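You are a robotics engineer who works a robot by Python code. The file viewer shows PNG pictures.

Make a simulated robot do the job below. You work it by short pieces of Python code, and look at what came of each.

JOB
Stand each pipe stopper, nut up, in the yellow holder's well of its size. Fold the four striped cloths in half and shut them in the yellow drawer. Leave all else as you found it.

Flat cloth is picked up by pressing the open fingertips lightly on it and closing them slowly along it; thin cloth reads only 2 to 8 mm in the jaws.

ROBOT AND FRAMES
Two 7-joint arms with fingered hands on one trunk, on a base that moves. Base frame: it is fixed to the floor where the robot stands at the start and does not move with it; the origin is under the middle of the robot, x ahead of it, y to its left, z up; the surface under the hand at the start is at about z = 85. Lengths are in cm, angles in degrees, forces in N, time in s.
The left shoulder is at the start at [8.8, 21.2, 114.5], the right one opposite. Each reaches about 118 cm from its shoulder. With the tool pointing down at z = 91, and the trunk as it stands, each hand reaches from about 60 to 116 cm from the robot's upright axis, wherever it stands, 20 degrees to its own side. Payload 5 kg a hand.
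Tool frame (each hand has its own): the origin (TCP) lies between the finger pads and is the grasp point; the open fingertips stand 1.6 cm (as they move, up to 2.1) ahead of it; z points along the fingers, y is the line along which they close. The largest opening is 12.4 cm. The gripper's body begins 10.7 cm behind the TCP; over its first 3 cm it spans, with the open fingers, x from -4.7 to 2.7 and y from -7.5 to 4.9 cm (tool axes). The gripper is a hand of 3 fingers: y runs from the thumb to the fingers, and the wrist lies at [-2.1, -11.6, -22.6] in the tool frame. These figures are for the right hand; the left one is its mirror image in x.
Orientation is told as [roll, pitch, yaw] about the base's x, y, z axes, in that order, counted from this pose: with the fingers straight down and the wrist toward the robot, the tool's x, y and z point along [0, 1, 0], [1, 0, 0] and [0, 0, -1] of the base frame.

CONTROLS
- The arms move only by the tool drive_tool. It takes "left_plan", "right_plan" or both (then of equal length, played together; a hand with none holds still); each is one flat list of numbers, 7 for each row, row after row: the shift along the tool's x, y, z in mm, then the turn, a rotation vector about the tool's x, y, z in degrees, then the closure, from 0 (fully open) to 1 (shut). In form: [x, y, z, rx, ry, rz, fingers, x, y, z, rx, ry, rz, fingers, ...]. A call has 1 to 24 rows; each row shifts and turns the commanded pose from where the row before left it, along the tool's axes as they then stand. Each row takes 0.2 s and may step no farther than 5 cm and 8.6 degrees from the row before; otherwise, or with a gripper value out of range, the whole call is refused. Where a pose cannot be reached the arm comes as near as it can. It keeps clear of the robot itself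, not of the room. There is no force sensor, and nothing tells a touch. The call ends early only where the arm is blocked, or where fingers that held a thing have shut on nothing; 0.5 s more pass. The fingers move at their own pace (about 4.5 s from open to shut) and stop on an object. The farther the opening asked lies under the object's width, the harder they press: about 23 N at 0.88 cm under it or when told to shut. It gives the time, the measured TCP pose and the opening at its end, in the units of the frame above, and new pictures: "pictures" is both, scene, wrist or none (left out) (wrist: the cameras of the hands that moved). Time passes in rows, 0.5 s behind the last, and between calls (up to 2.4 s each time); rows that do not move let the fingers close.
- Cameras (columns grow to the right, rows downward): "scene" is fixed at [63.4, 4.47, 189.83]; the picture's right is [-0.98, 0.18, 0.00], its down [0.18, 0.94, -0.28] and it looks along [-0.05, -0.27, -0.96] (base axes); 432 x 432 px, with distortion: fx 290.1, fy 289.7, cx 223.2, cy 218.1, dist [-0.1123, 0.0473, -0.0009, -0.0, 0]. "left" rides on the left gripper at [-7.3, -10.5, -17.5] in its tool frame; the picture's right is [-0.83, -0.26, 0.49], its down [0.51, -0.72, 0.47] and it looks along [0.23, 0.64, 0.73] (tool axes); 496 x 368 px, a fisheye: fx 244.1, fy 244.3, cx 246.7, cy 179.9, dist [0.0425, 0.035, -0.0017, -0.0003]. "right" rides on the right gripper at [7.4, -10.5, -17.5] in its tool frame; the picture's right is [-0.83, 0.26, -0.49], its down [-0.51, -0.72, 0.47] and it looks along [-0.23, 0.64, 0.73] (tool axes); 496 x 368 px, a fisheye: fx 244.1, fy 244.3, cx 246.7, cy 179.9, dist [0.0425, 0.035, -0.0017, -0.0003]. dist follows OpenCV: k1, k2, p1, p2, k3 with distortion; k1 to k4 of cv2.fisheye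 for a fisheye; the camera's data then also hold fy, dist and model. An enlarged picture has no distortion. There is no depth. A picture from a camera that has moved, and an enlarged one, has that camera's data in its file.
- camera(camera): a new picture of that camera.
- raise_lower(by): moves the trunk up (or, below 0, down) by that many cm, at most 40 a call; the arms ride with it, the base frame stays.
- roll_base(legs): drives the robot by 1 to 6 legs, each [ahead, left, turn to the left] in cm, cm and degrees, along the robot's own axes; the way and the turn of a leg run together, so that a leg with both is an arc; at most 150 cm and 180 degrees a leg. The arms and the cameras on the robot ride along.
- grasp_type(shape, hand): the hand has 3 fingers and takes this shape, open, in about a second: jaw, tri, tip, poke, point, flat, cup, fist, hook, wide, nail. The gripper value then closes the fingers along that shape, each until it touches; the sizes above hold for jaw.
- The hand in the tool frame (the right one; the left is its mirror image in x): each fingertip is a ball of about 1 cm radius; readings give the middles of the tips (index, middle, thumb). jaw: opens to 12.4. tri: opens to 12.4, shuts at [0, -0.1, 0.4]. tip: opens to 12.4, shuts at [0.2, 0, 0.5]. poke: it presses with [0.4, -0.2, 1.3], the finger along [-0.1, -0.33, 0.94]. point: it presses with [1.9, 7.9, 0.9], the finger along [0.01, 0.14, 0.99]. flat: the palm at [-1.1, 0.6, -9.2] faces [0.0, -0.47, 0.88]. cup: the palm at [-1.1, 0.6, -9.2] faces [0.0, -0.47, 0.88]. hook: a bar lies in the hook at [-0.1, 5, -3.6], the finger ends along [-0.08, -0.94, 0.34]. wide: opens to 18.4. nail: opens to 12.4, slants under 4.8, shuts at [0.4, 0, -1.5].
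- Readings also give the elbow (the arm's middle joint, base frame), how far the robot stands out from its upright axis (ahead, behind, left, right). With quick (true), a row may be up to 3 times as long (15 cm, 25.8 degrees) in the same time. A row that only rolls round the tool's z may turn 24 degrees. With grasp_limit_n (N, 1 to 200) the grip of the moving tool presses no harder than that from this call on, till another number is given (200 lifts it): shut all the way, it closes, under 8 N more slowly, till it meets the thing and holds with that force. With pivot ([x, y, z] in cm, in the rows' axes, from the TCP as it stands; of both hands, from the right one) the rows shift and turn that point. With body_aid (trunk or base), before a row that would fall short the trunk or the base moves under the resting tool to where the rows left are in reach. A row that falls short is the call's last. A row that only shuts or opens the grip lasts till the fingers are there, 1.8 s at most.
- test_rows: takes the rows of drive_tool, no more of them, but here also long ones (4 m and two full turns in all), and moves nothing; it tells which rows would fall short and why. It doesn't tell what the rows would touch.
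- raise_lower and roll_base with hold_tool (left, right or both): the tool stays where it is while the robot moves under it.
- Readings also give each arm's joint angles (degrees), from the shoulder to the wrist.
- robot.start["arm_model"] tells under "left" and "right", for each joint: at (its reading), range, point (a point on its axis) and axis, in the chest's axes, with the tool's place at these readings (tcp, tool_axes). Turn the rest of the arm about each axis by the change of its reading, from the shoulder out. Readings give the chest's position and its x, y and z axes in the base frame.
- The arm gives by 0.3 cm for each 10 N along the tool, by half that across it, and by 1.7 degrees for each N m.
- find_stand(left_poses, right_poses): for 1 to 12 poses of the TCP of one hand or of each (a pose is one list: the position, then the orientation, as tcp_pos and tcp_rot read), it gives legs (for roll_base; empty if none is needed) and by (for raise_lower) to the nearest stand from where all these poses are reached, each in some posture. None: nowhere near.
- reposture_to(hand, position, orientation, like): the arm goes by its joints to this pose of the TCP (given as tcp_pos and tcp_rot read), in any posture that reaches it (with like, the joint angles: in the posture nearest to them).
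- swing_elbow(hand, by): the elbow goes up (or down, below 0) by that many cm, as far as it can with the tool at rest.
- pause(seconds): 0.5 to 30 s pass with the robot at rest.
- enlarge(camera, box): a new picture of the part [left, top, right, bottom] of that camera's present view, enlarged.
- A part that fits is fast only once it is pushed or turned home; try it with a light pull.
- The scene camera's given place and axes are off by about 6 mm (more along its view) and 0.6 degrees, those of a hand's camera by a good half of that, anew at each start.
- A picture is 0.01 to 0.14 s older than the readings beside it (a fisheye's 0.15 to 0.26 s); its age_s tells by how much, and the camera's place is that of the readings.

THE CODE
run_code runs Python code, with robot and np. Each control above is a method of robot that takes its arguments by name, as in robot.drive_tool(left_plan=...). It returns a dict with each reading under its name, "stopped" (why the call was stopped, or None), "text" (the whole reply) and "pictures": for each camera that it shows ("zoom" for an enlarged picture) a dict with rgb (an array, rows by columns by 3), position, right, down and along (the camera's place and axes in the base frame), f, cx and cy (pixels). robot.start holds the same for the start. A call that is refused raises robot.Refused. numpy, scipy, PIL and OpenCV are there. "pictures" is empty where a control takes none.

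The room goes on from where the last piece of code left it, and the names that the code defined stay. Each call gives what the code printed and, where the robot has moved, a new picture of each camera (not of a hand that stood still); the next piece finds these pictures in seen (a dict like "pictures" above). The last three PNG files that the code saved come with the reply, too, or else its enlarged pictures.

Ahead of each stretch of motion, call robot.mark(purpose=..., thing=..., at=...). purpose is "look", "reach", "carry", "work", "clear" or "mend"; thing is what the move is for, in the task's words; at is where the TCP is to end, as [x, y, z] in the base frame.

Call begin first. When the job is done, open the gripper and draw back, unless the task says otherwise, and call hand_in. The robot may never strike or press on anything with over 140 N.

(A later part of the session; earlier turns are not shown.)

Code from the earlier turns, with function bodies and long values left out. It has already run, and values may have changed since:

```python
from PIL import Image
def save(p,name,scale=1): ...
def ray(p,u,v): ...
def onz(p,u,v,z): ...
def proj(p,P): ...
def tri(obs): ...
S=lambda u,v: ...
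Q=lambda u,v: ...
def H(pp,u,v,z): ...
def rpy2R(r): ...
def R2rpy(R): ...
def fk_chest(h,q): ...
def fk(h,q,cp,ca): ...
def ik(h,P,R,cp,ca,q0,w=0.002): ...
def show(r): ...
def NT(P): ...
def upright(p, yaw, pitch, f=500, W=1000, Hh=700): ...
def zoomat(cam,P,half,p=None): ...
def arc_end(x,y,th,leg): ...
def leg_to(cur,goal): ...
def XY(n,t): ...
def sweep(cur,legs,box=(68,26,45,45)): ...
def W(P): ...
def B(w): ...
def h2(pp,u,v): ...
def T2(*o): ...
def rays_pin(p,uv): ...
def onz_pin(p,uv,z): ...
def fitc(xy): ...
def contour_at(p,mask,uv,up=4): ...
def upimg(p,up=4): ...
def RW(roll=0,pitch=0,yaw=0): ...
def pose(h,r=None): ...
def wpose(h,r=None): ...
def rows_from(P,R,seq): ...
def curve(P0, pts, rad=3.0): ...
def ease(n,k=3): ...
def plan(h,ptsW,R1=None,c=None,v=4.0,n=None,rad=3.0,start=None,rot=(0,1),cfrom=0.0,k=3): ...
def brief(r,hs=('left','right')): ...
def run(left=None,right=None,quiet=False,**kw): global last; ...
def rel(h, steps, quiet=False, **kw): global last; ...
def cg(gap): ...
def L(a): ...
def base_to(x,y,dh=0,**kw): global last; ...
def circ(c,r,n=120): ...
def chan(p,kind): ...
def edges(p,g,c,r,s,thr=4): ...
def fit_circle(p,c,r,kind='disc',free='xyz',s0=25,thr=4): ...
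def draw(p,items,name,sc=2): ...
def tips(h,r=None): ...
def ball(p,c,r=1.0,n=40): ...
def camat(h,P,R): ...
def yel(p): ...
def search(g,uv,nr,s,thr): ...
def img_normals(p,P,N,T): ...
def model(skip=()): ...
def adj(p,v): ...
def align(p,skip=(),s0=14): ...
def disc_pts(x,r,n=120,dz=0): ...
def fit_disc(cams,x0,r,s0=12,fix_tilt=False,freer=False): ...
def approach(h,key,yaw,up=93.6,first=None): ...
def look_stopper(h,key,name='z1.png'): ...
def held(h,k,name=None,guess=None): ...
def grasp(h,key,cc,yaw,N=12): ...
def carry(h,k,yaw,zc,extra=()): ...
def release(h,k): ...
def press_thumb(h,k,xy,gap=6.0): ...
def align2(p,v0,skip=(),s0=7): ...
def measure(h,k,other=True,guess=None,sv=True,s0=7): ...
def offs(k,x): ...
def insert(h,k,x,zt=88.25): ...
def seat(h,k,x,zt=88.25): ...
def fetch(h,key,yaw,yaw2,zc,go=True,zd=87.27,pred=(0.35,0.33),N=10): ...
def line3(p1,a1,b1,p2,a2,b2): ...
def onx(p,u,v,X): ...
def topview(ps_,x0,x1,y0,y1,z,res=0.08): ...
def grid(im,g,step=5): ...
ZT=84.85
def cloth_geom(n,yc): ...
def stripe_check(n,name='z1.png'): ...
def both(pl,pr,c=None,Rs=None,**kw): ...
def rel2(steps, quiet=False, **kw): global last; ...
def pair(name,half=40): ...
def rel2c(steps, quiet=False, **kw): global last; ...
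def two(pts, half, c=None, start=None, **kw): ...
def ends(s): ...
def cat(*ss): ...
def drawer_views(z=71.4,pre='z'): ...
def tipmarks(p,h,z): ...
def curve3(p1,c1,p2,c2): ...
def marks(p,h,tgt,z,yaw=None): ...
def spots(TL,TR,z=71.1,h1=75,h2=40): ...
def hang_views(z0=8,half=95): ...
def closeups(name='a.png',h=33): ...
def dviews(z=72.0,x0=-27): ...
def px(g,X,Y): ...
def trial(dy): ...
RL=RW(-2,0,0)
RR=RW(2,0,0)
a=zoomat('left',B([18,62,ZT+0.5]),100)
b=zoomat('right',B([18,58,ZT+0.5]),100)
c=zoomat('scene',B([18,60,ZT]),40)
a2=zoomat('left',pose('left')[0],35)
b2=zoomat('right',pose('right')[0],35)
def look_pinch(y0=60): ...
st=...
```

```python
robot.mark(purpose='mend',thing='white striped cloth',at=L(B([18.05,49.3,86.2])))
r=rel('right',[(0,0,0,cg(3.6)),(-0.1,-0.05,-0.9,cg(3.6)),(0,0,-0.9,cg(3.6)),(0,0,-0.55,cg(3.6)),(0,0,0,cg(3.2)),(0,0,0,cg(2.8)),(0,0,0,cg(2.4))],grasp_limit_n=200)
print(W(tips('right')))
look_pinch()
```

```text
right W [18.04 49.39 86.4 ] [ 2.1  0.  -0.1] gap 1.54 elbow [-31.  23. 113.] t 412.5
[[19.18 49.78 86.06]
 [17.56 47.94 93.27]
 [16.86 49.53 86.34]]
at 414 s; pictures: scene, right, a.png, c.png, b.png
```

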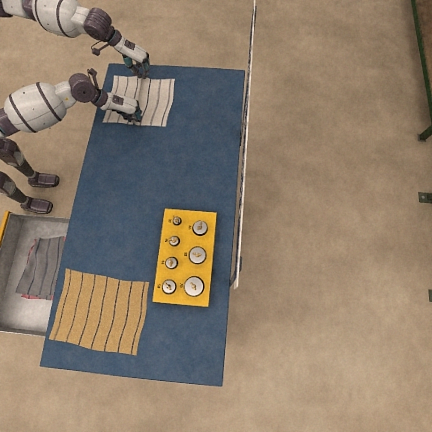

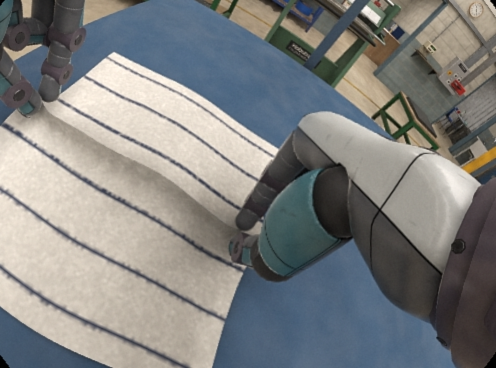

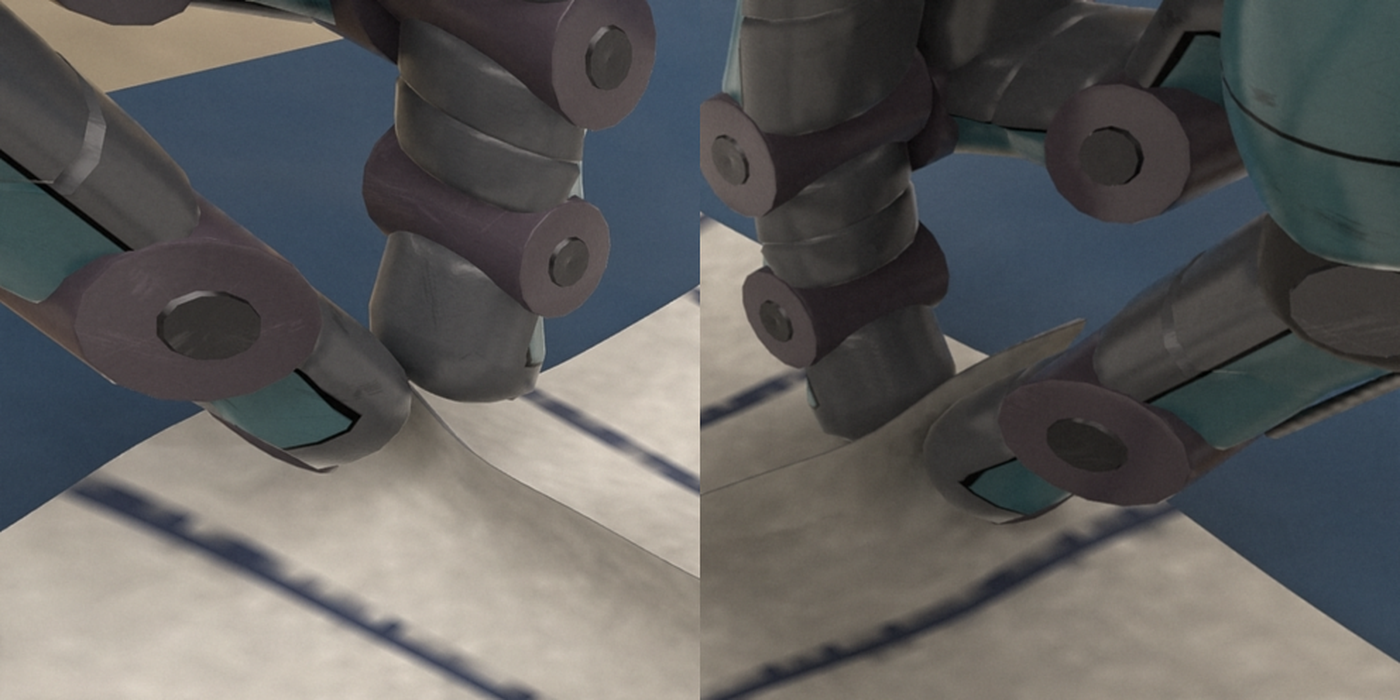

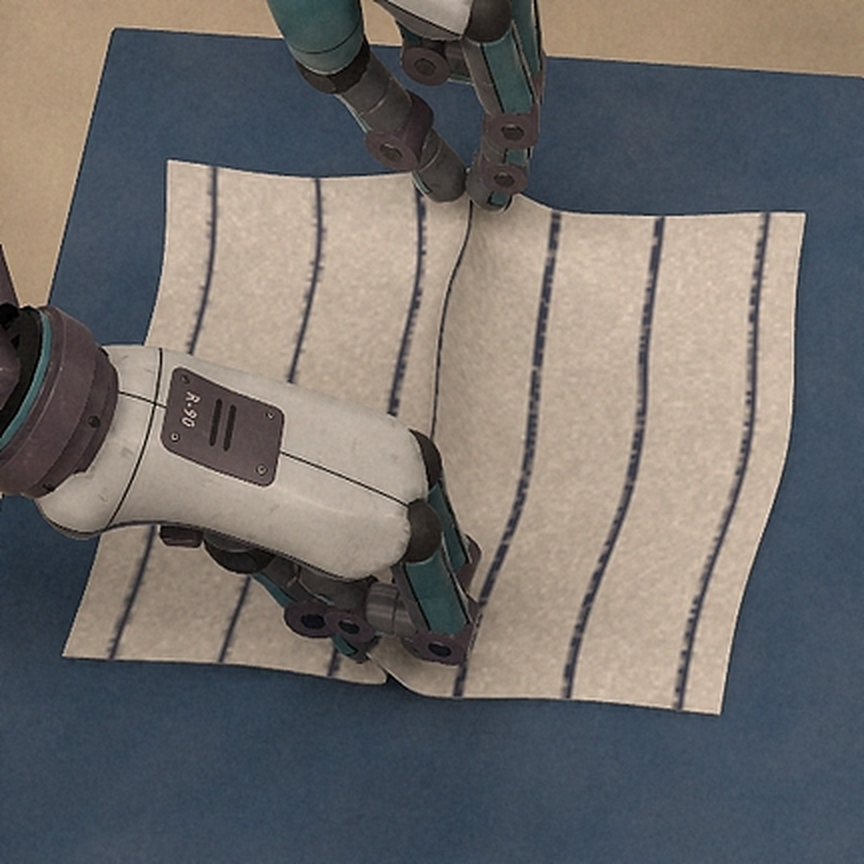

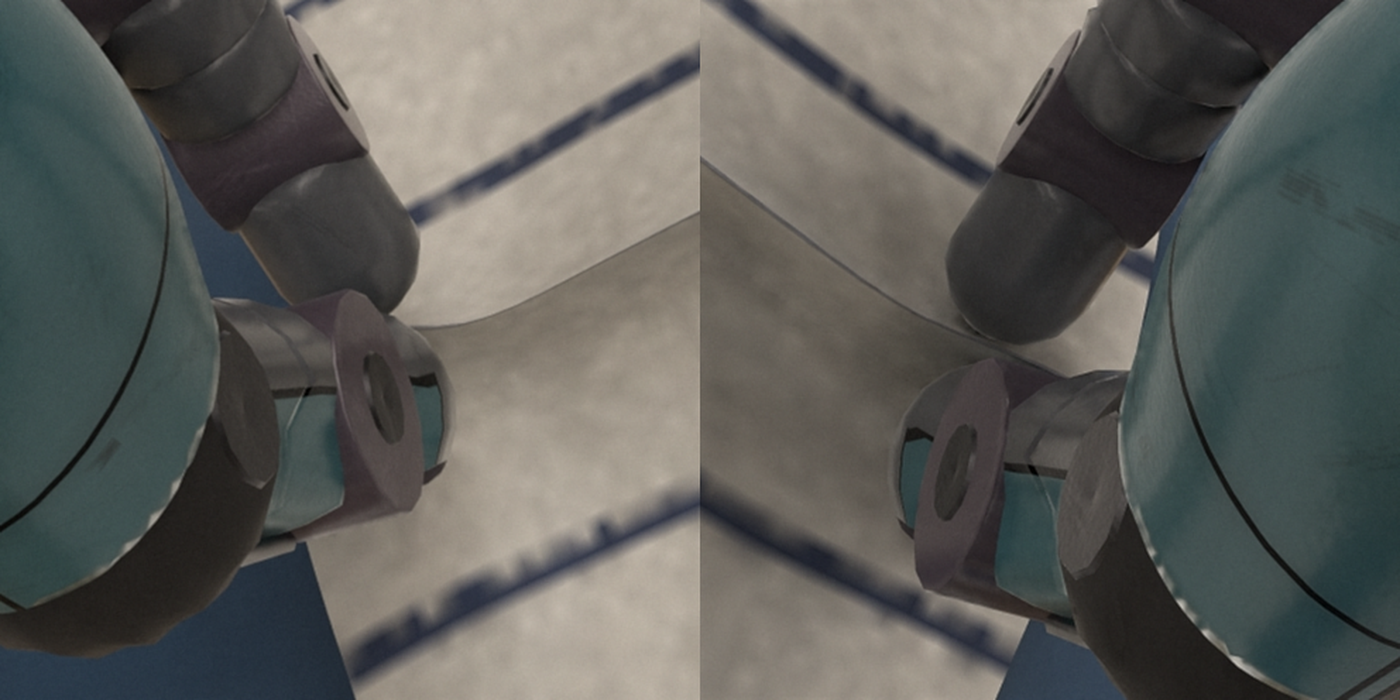

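```python
robot.mark(purpose='work',thing='white striped cloth',at=L(B([18.25,70.9,86.4])))
st=[((0,0,-0.2,1.0),(0,0,0,1.0)),((0,0,0,1.0),(0,0,0.4,1.0))]
r=rel('right',[(0,0,0,1.0),(0,0,0.6,1.0),(0,0,0.8,1.0)],grasp_limit_n=14)
if not r['stopped']:
    r=rel('left',[(0,0,0,cg(2.8)),(0,0,-0.9,cg(2.8)),(0,0,-0.75,cg(2.8))])
print(W(tips('left')),W(tips('right')))
look_pinch()
```

```text
right W [18.05 49.3  87.6 ] [ 2.1  0.  -0.2] gap 0.67 elbow [-31.  23. 114.] t 415.4
left W [18.29 70.93 86.38] [-2.2 -0.1  0. ] gap 2.8 elbow [-37.  83. 112.] t 417.3
[[20.77 70.88 85.88]
 [17.83 72.53 92.  ]
 [15.75 70.94 86.05]] [[18.86 49.72 87.18]
 [17.81 47.91 94.74]
 [16.99 49.25 87.3 ]]
at 419 s; pictures: scene, right, left, a.png, c.png, b.png
```

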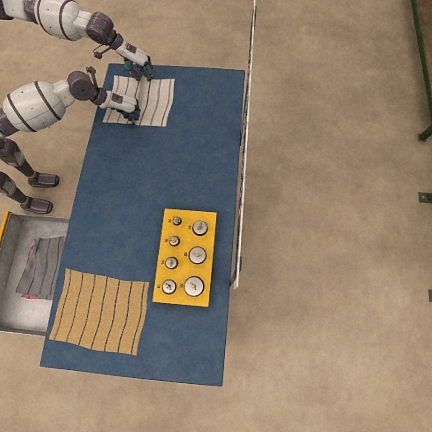

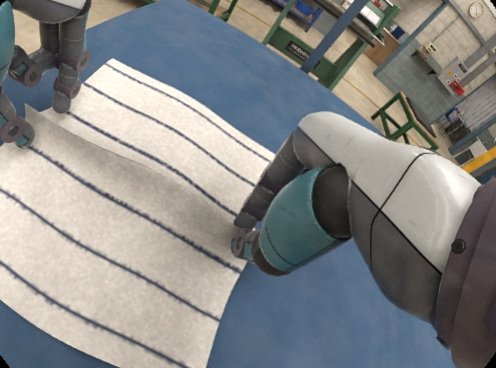

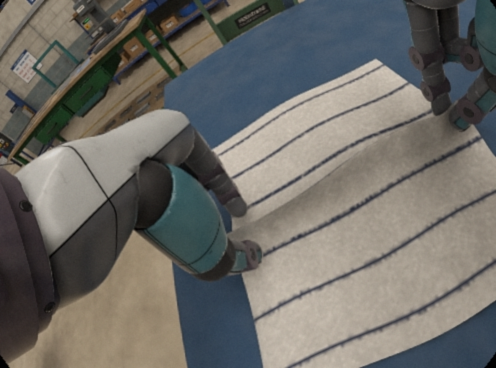

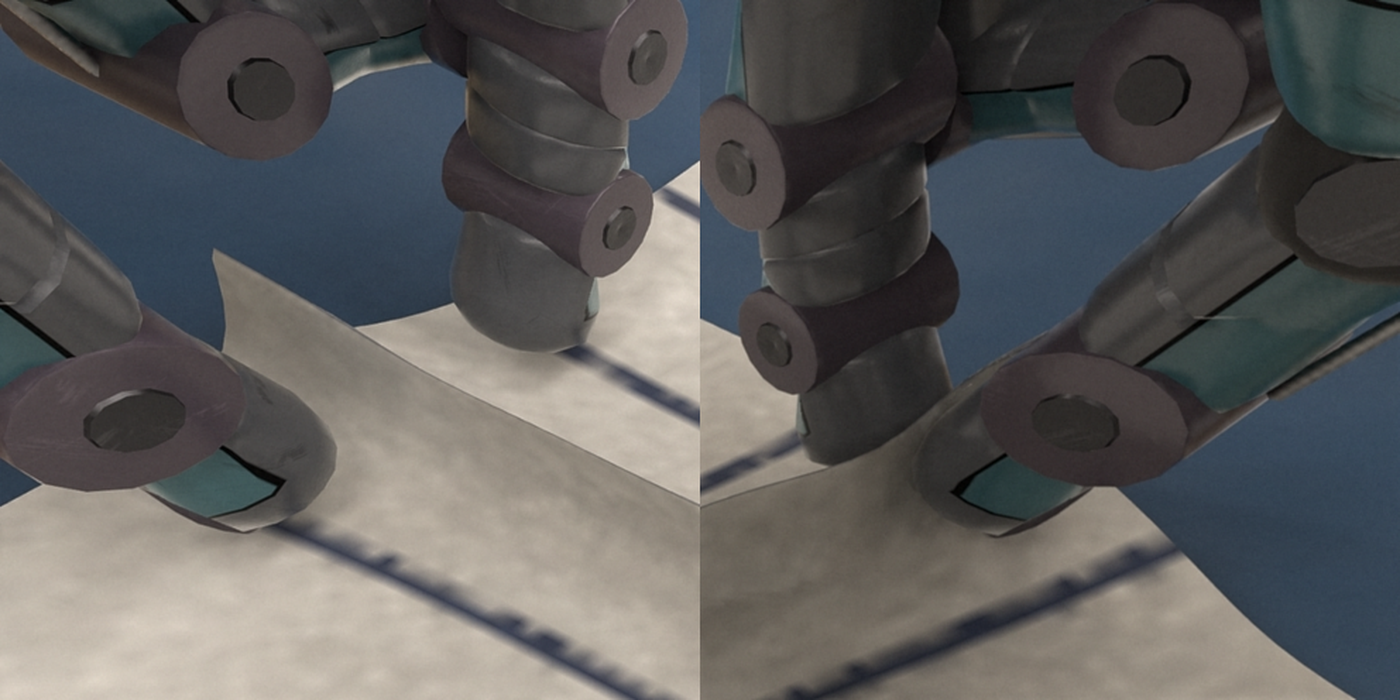

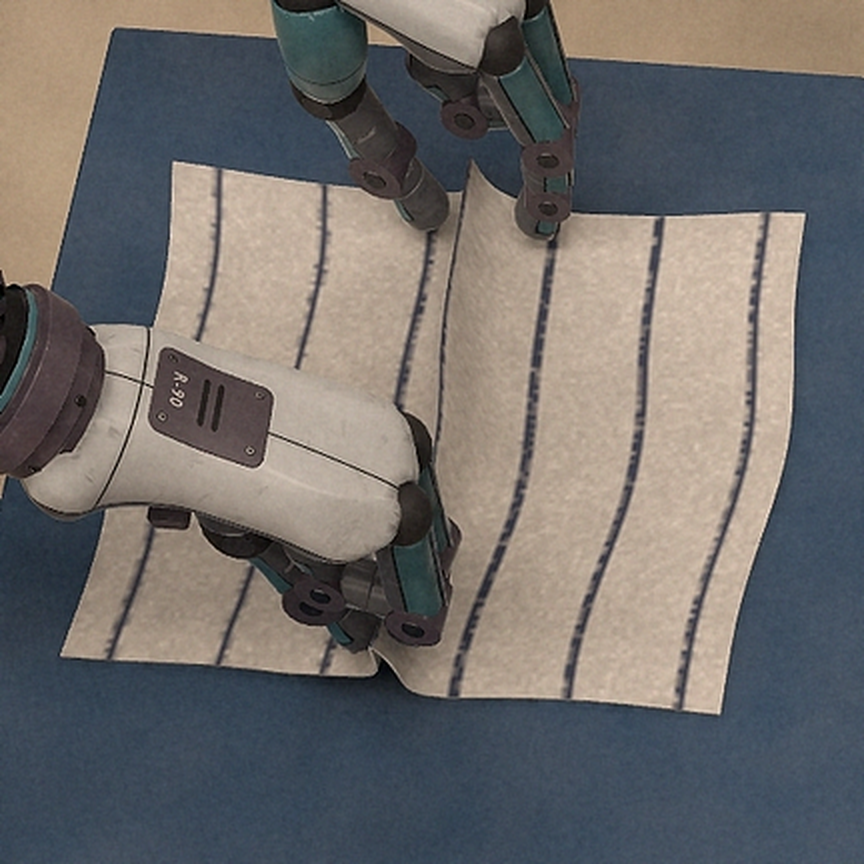

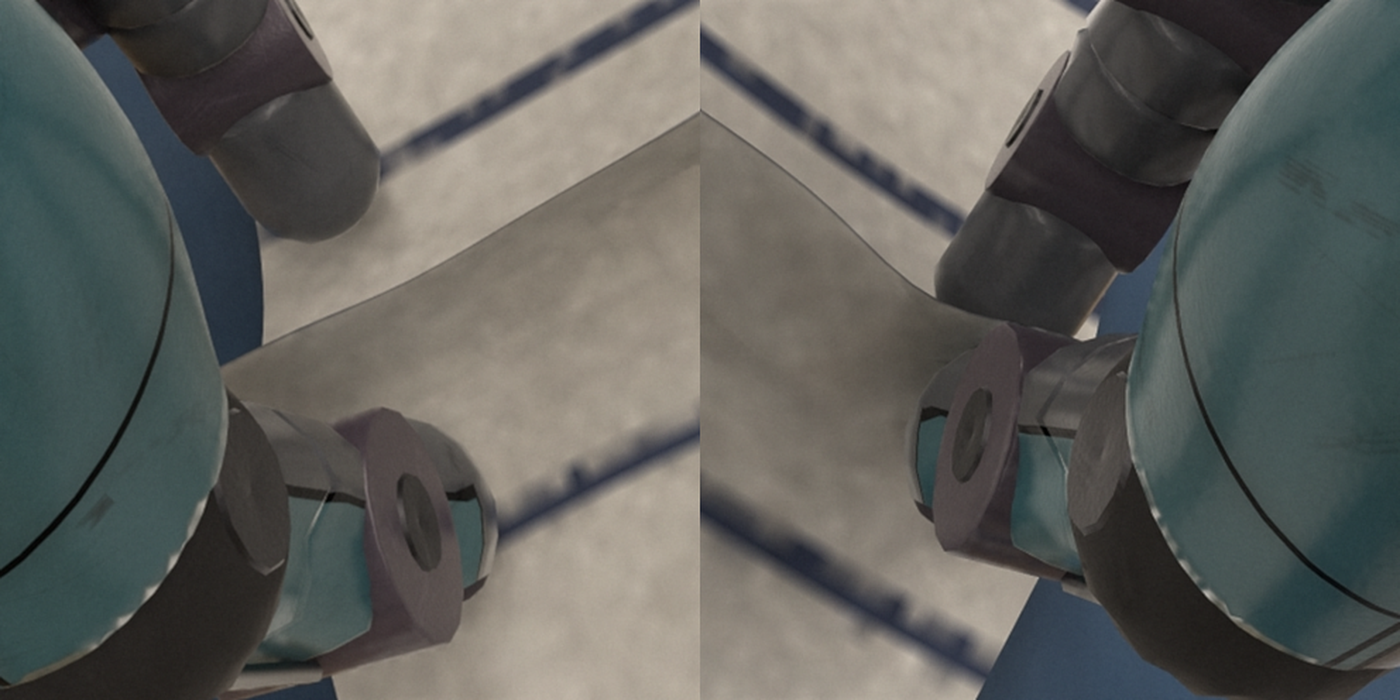

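```python
r=rel('left',[(0,0,0,1.0),(0,0,0,1.0)],grasp_limit_n=14)
robot.mark(purpose='work',thing='white striped cloth',at=L(B([18.2,70.9,90])))
r=rel2([((0,0,0.8),(0,0,0.2),1.0),((0,0,1.2),(0,0,0.9),1.0),((0,0,1.3),(0,0,1.2),1.0),((0,0,0.8),(0,0,0.8),1.0)])
print(W(tips('left')),W(tips('right')))
look_pinch()
```

```text
left W [18.32 70.83 86.4 ] [-2.1 -0.1  0. ] gap 0.0 elbow [-37.  83. 112.] t 423.8
left W [18.31 70.9  90.58] [-2.1 -0.1  0. ] gap 0.0 elbow [-37.  84. 113.] t 425.0
right W [18.04 49.26 90.67] [ 2.1  0.  -0.2] gap 0.48 elbow [-30.  22. 114.] t 425.0
[[18.9  70.42 90.1 ]
 [18.04 72.42 97.66]
 [16.99 70.91 90.18]] [[18.82 49.71 90.28]
 [17.81 47.86 97.8 ]
 [17.01 49.12 90.38]]
at 427 s; pictures: scene, right, left, a.png, c.png, b.png
```

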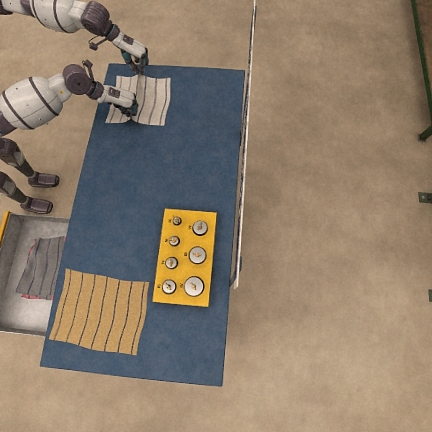

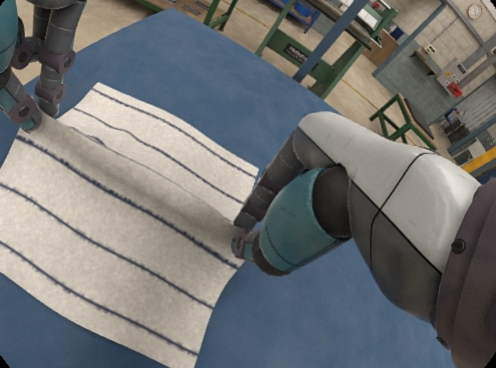

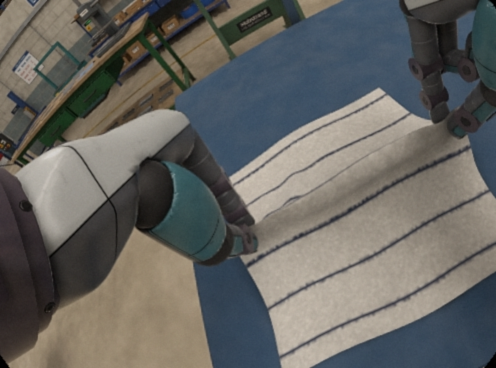

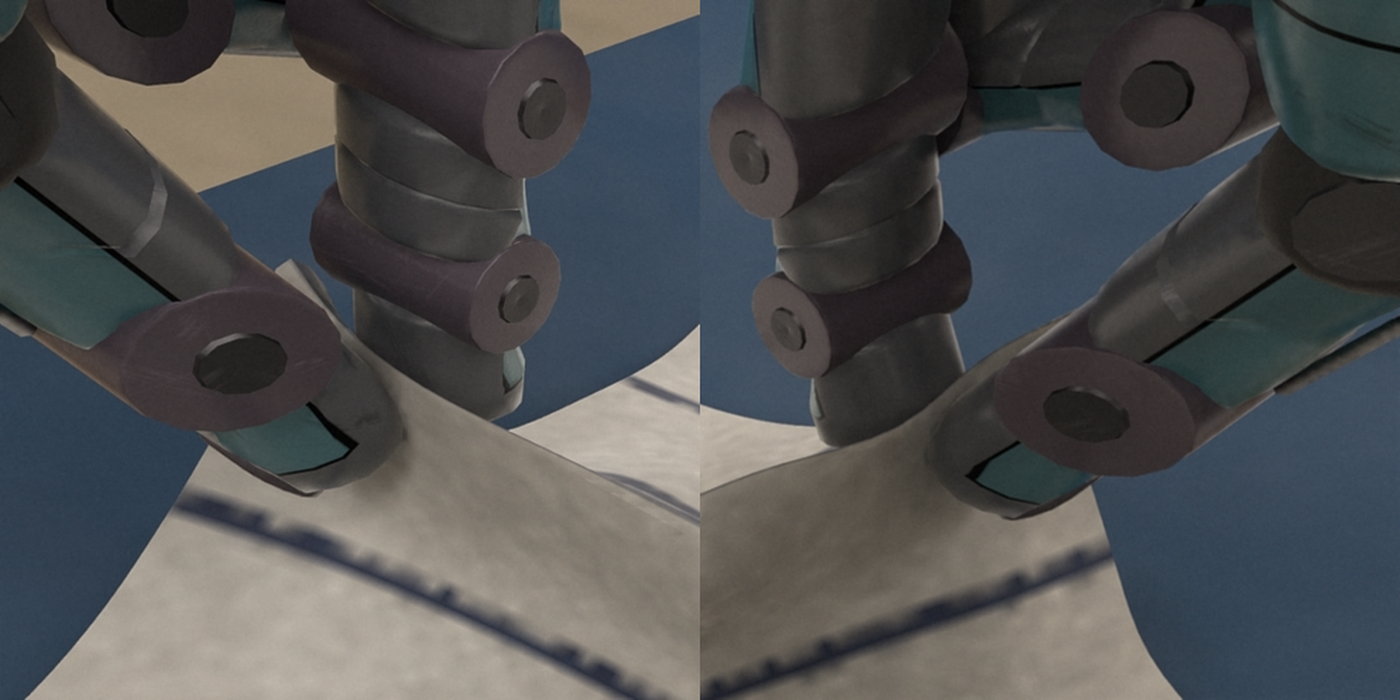

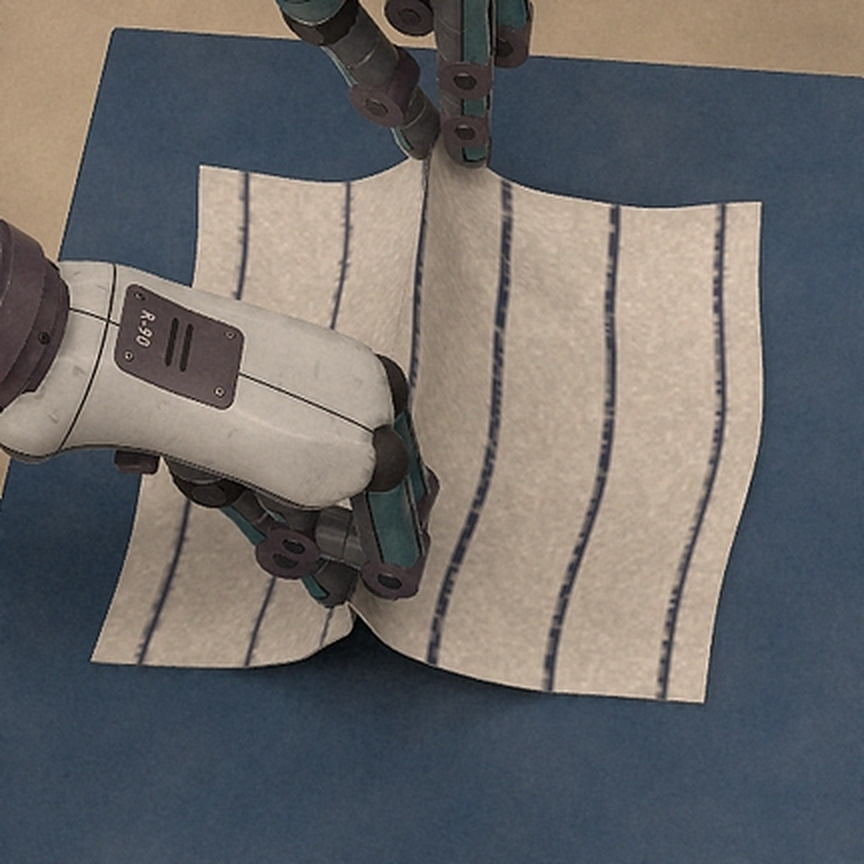

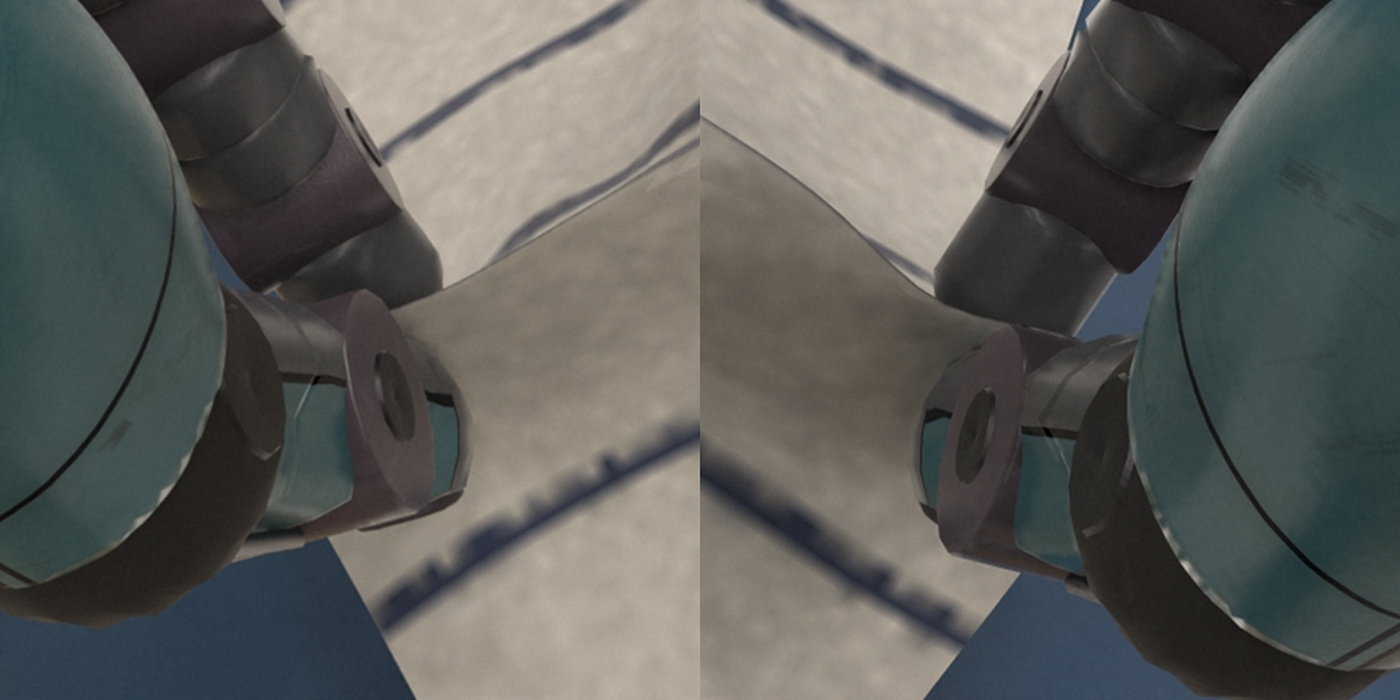

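```python
robot.mark(purpose='work',thing='white striped cloth',at=L(B([17.5,70.7,104])))
sl,sr=both([[18.2,70.75,100],[17.5,70.7,104]],[[18.1,49.4,100],[17.5,49.4,104.2]],1.0,{'left':RL,'right':RR},v=2.4,rad=2)
r=run(left=sl,right=sr)
_=hang_views()
```

```text
left W [ 17.44  70.72 103.95] [-2.2 -0.1  0.1] gap 0.0 elbow [-36.  86. 118.] t 428.8
right W [ 17.52  49.52 104.19] [ 2.1  0.1 -0.2] gap 0.48 elbow [-28.  20. 119.] t 428.8
at 429 s; pictures: scene, right, left, a.png, b.png, c.png
```

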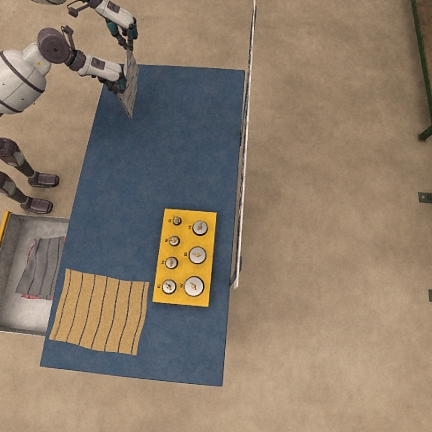

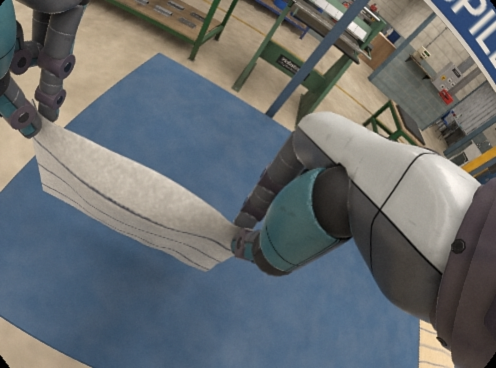

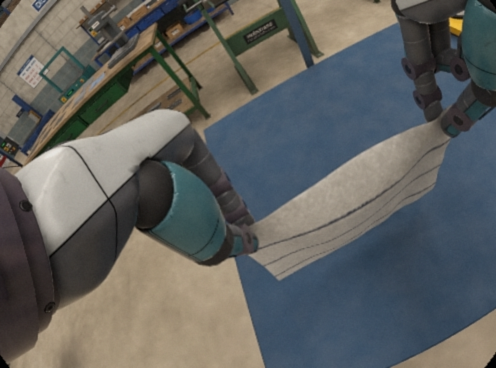

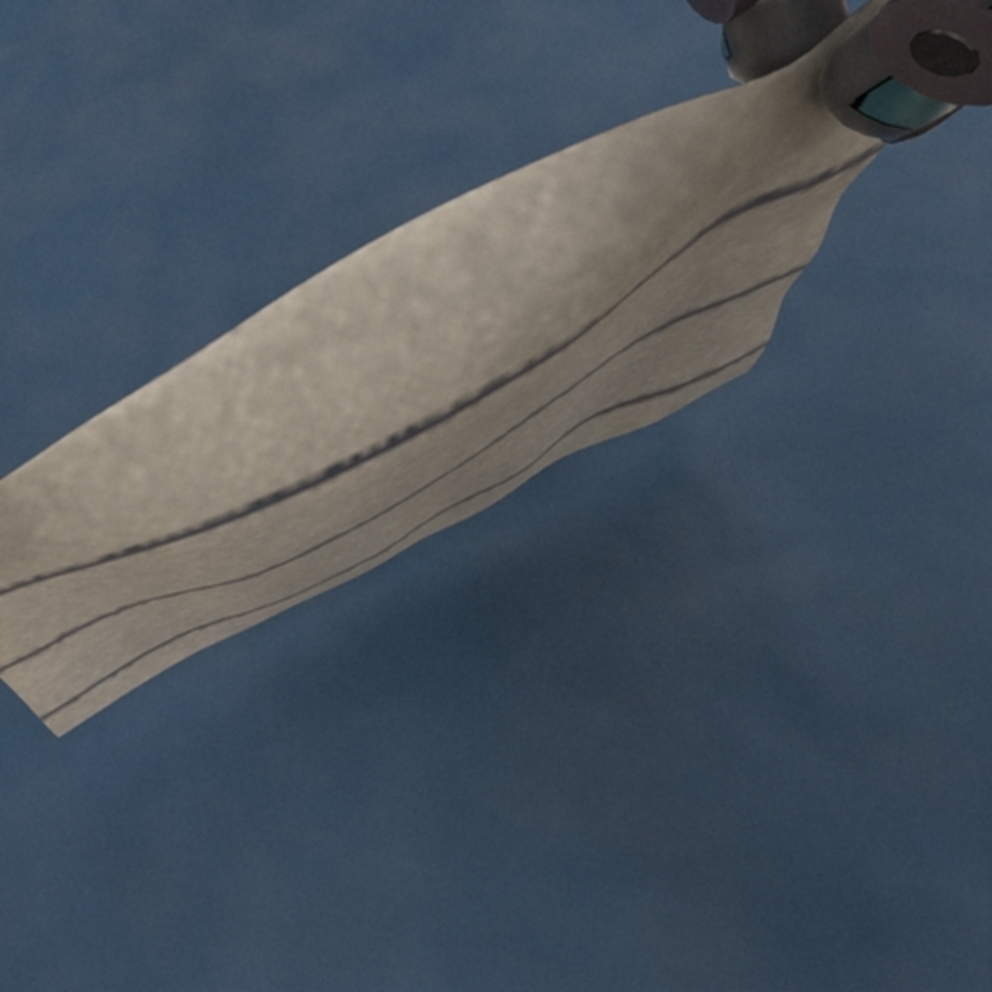

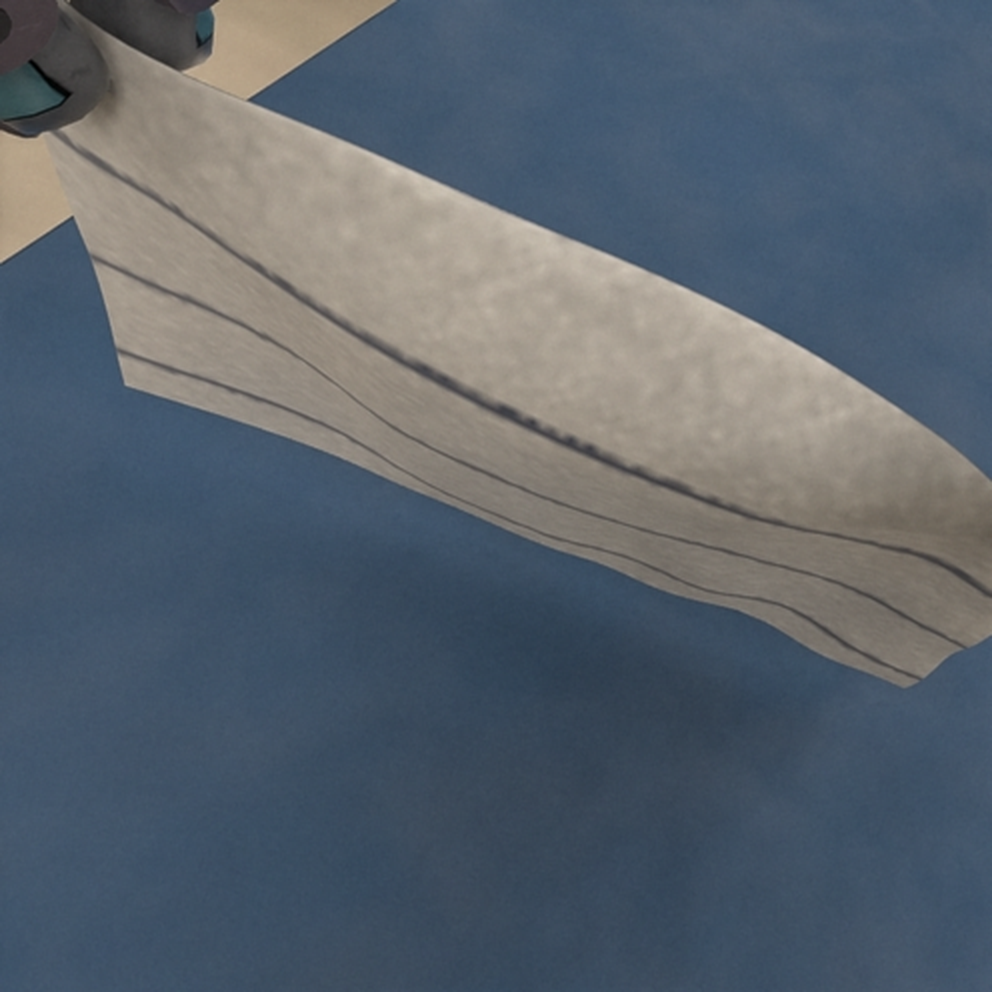

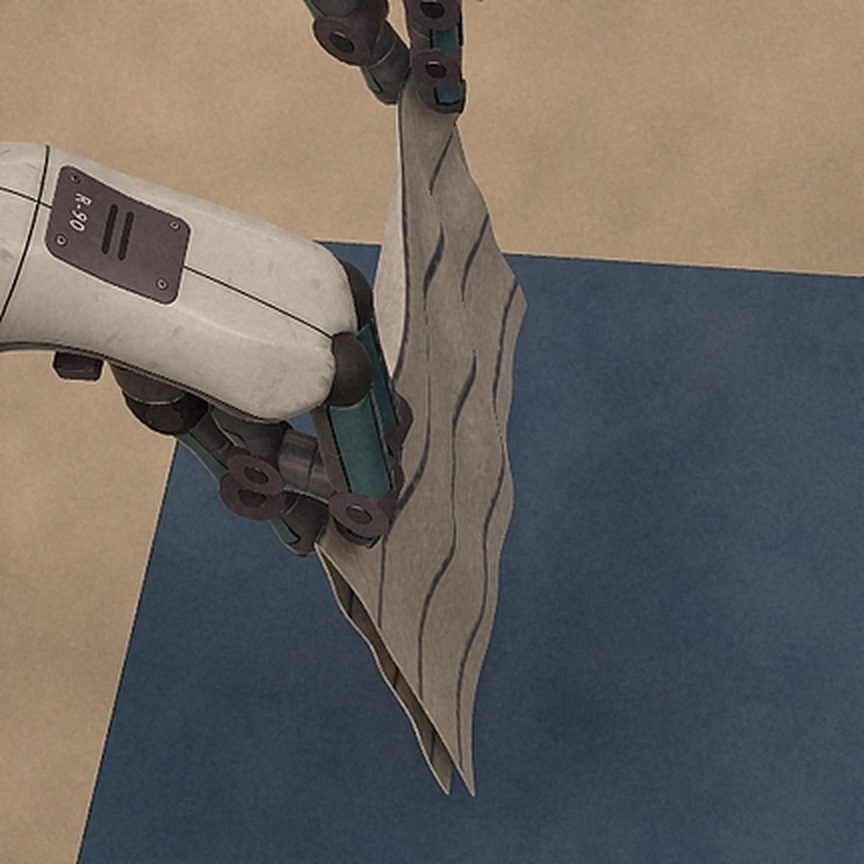

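```python
robot.mark(purpose='carry',thing='white striped cloth',at=L(B([-3.6,-3.8,92])))
r=base_to(-76.3,-6.0); brief(r)
sl,sr=both([[-3.4,-3.8,104],[-3.6,-3.8,91]],[[-3.4,-25.1,104.2],[-3.6,-25.1,91.3]],1.0,{'left':RL,'right':RR},v=3.0,rad=2.5)
t=robot.test_rows(left_plan=[float(x) for x in rows_from(*pose('left'),sl).ravel()],right_plan=[float(x) for x in rows_from(*pose('right'),sr).ravel()])
print(len(sl),t['text'][:300])
_=hang_views()
```

```text
base [-75.93  -6.63   0.  ] 164.9 None
left W [ 17.54  22.   103.93] [-2.2  0.  -0.4] gap 0.0 elbow [-35.  38. 118.] t 433.8
right W [ 17.45   0.83 104.25] [ 2.1  0.1 -0.6] gap 0.48 elbow [-29. -29. 119.] t 433.8
18 every row is in reach
left fingertips at the last pose, as now bent (base frame): [[121.3, -27.8, 90.5], [121.7, -30.0, 98.1], [123.0, -28.7, 90.6]]
right fingertips at the last pose, as now bent (base frame): [[126.4, -8.0, 90.9], [127.9, -6.5, 98.3], [128.2, -8.0, 91.0]]
at 434 s; pictures: scene, right, left, a.png, b.png, c.png
```

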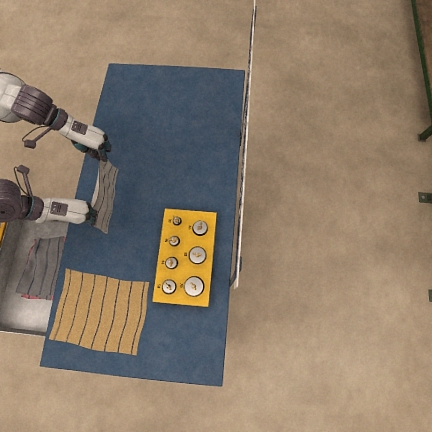

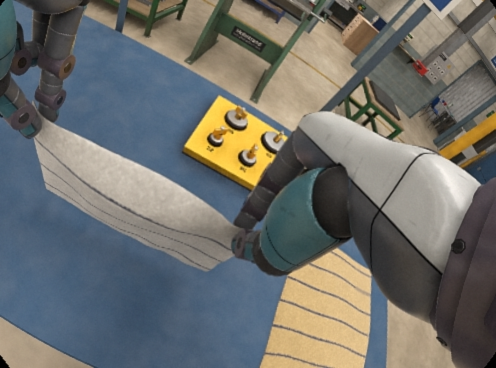

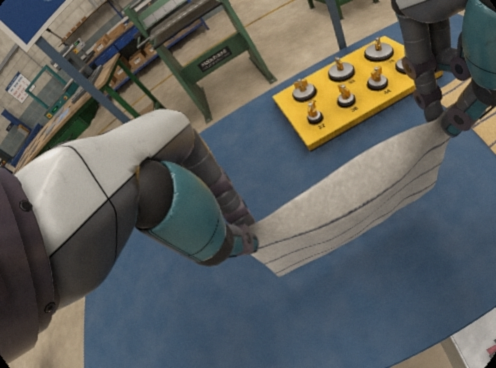

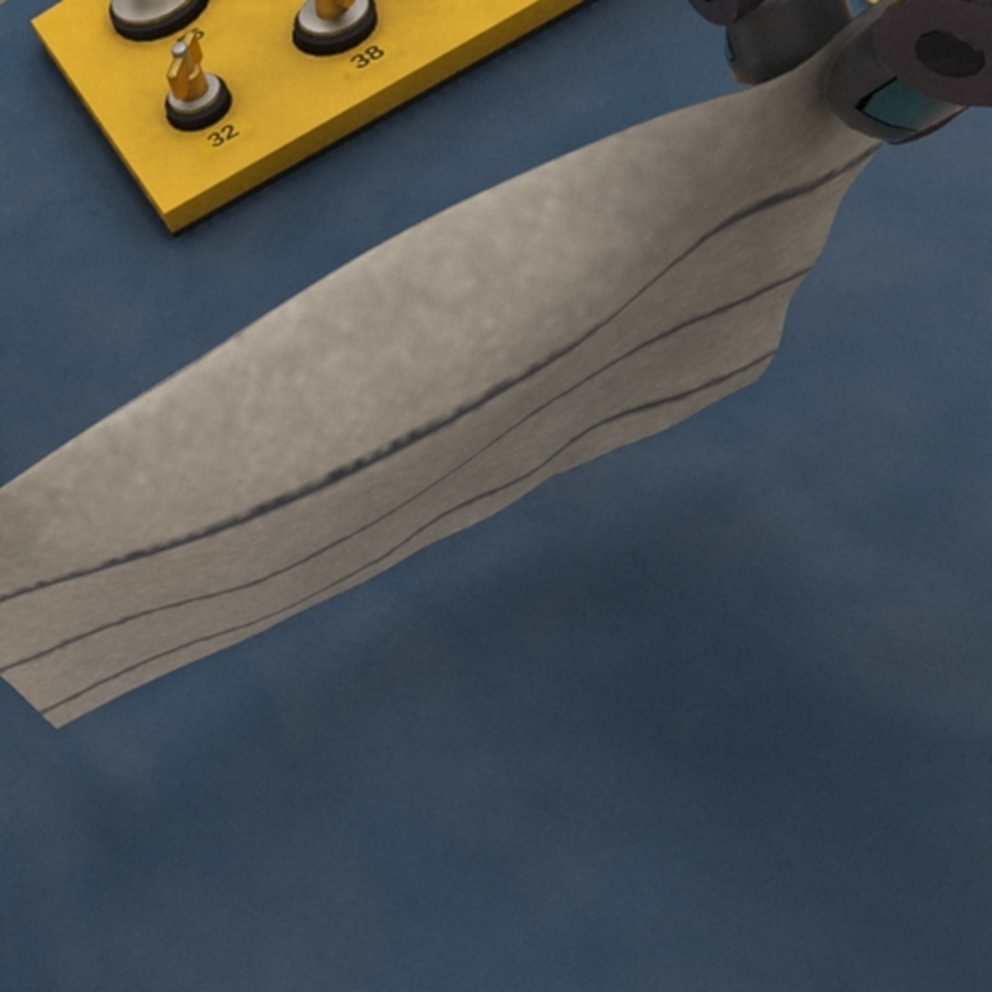

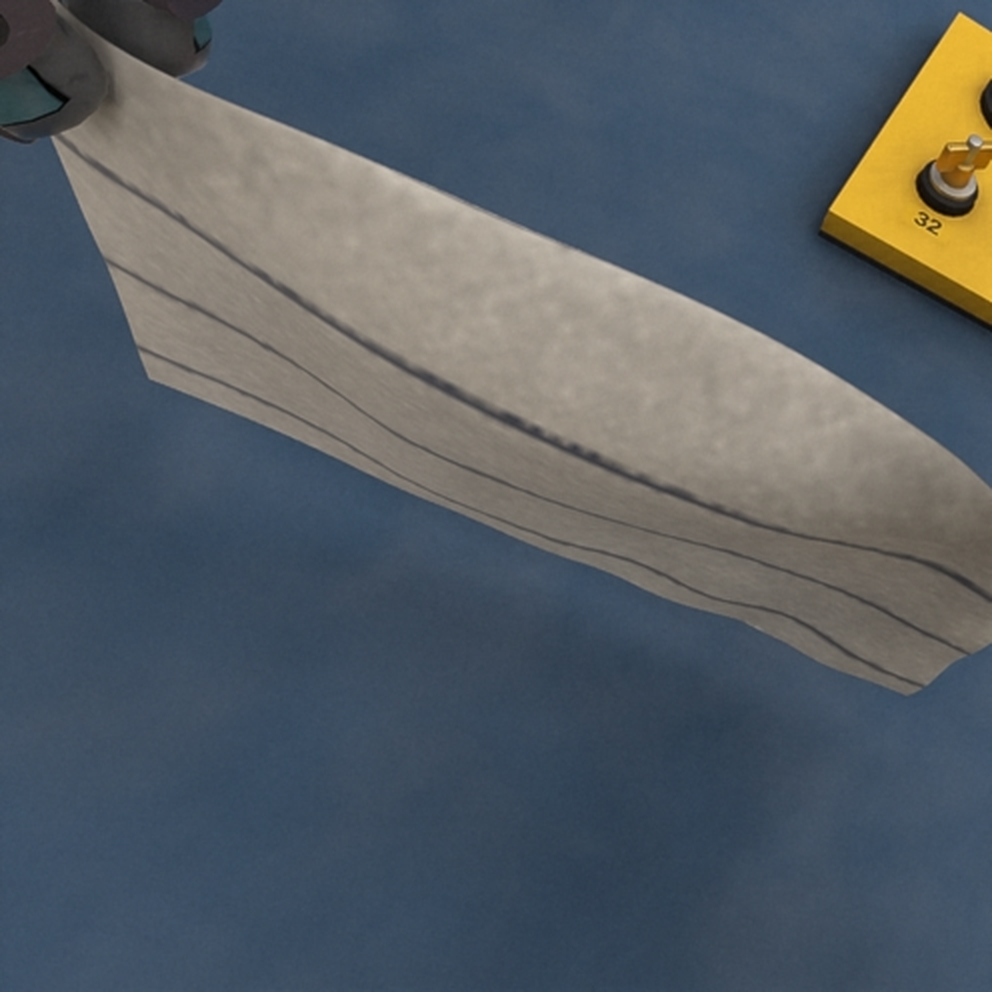

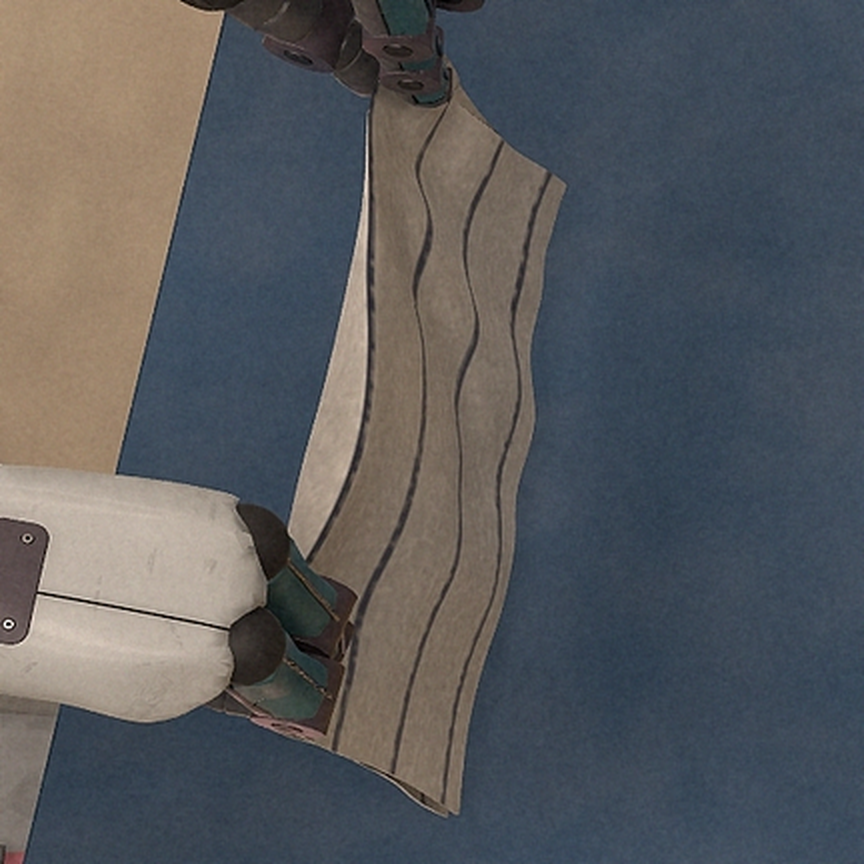

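```python
sl,sr=both([[-3.6,-3.6,104],[-3.8,-3.6,89]],[[-3.6,-24.9,104.2],[-3.8,-24.9,89.3]],1.0,{'left':RL,'right':RR},v=3.0,rad=2.5)
r=run(left=sl,right=sr)
_=hang_views(10,110)
```

```text
left W [-3.82 -3.69 89.  ] [-1.9  0.1 -0.1] gap 0.0 elbow [-42.  34. 105.] t 440.5
right W [ -3.85 -24.97  89.29] [ 2.2  0.1 -0.2] gap 0.48 elbow [-48. -57. 107.] t 440.5
at 441 s; pictures: scene, right, left, a.png, b.png, c.png
```

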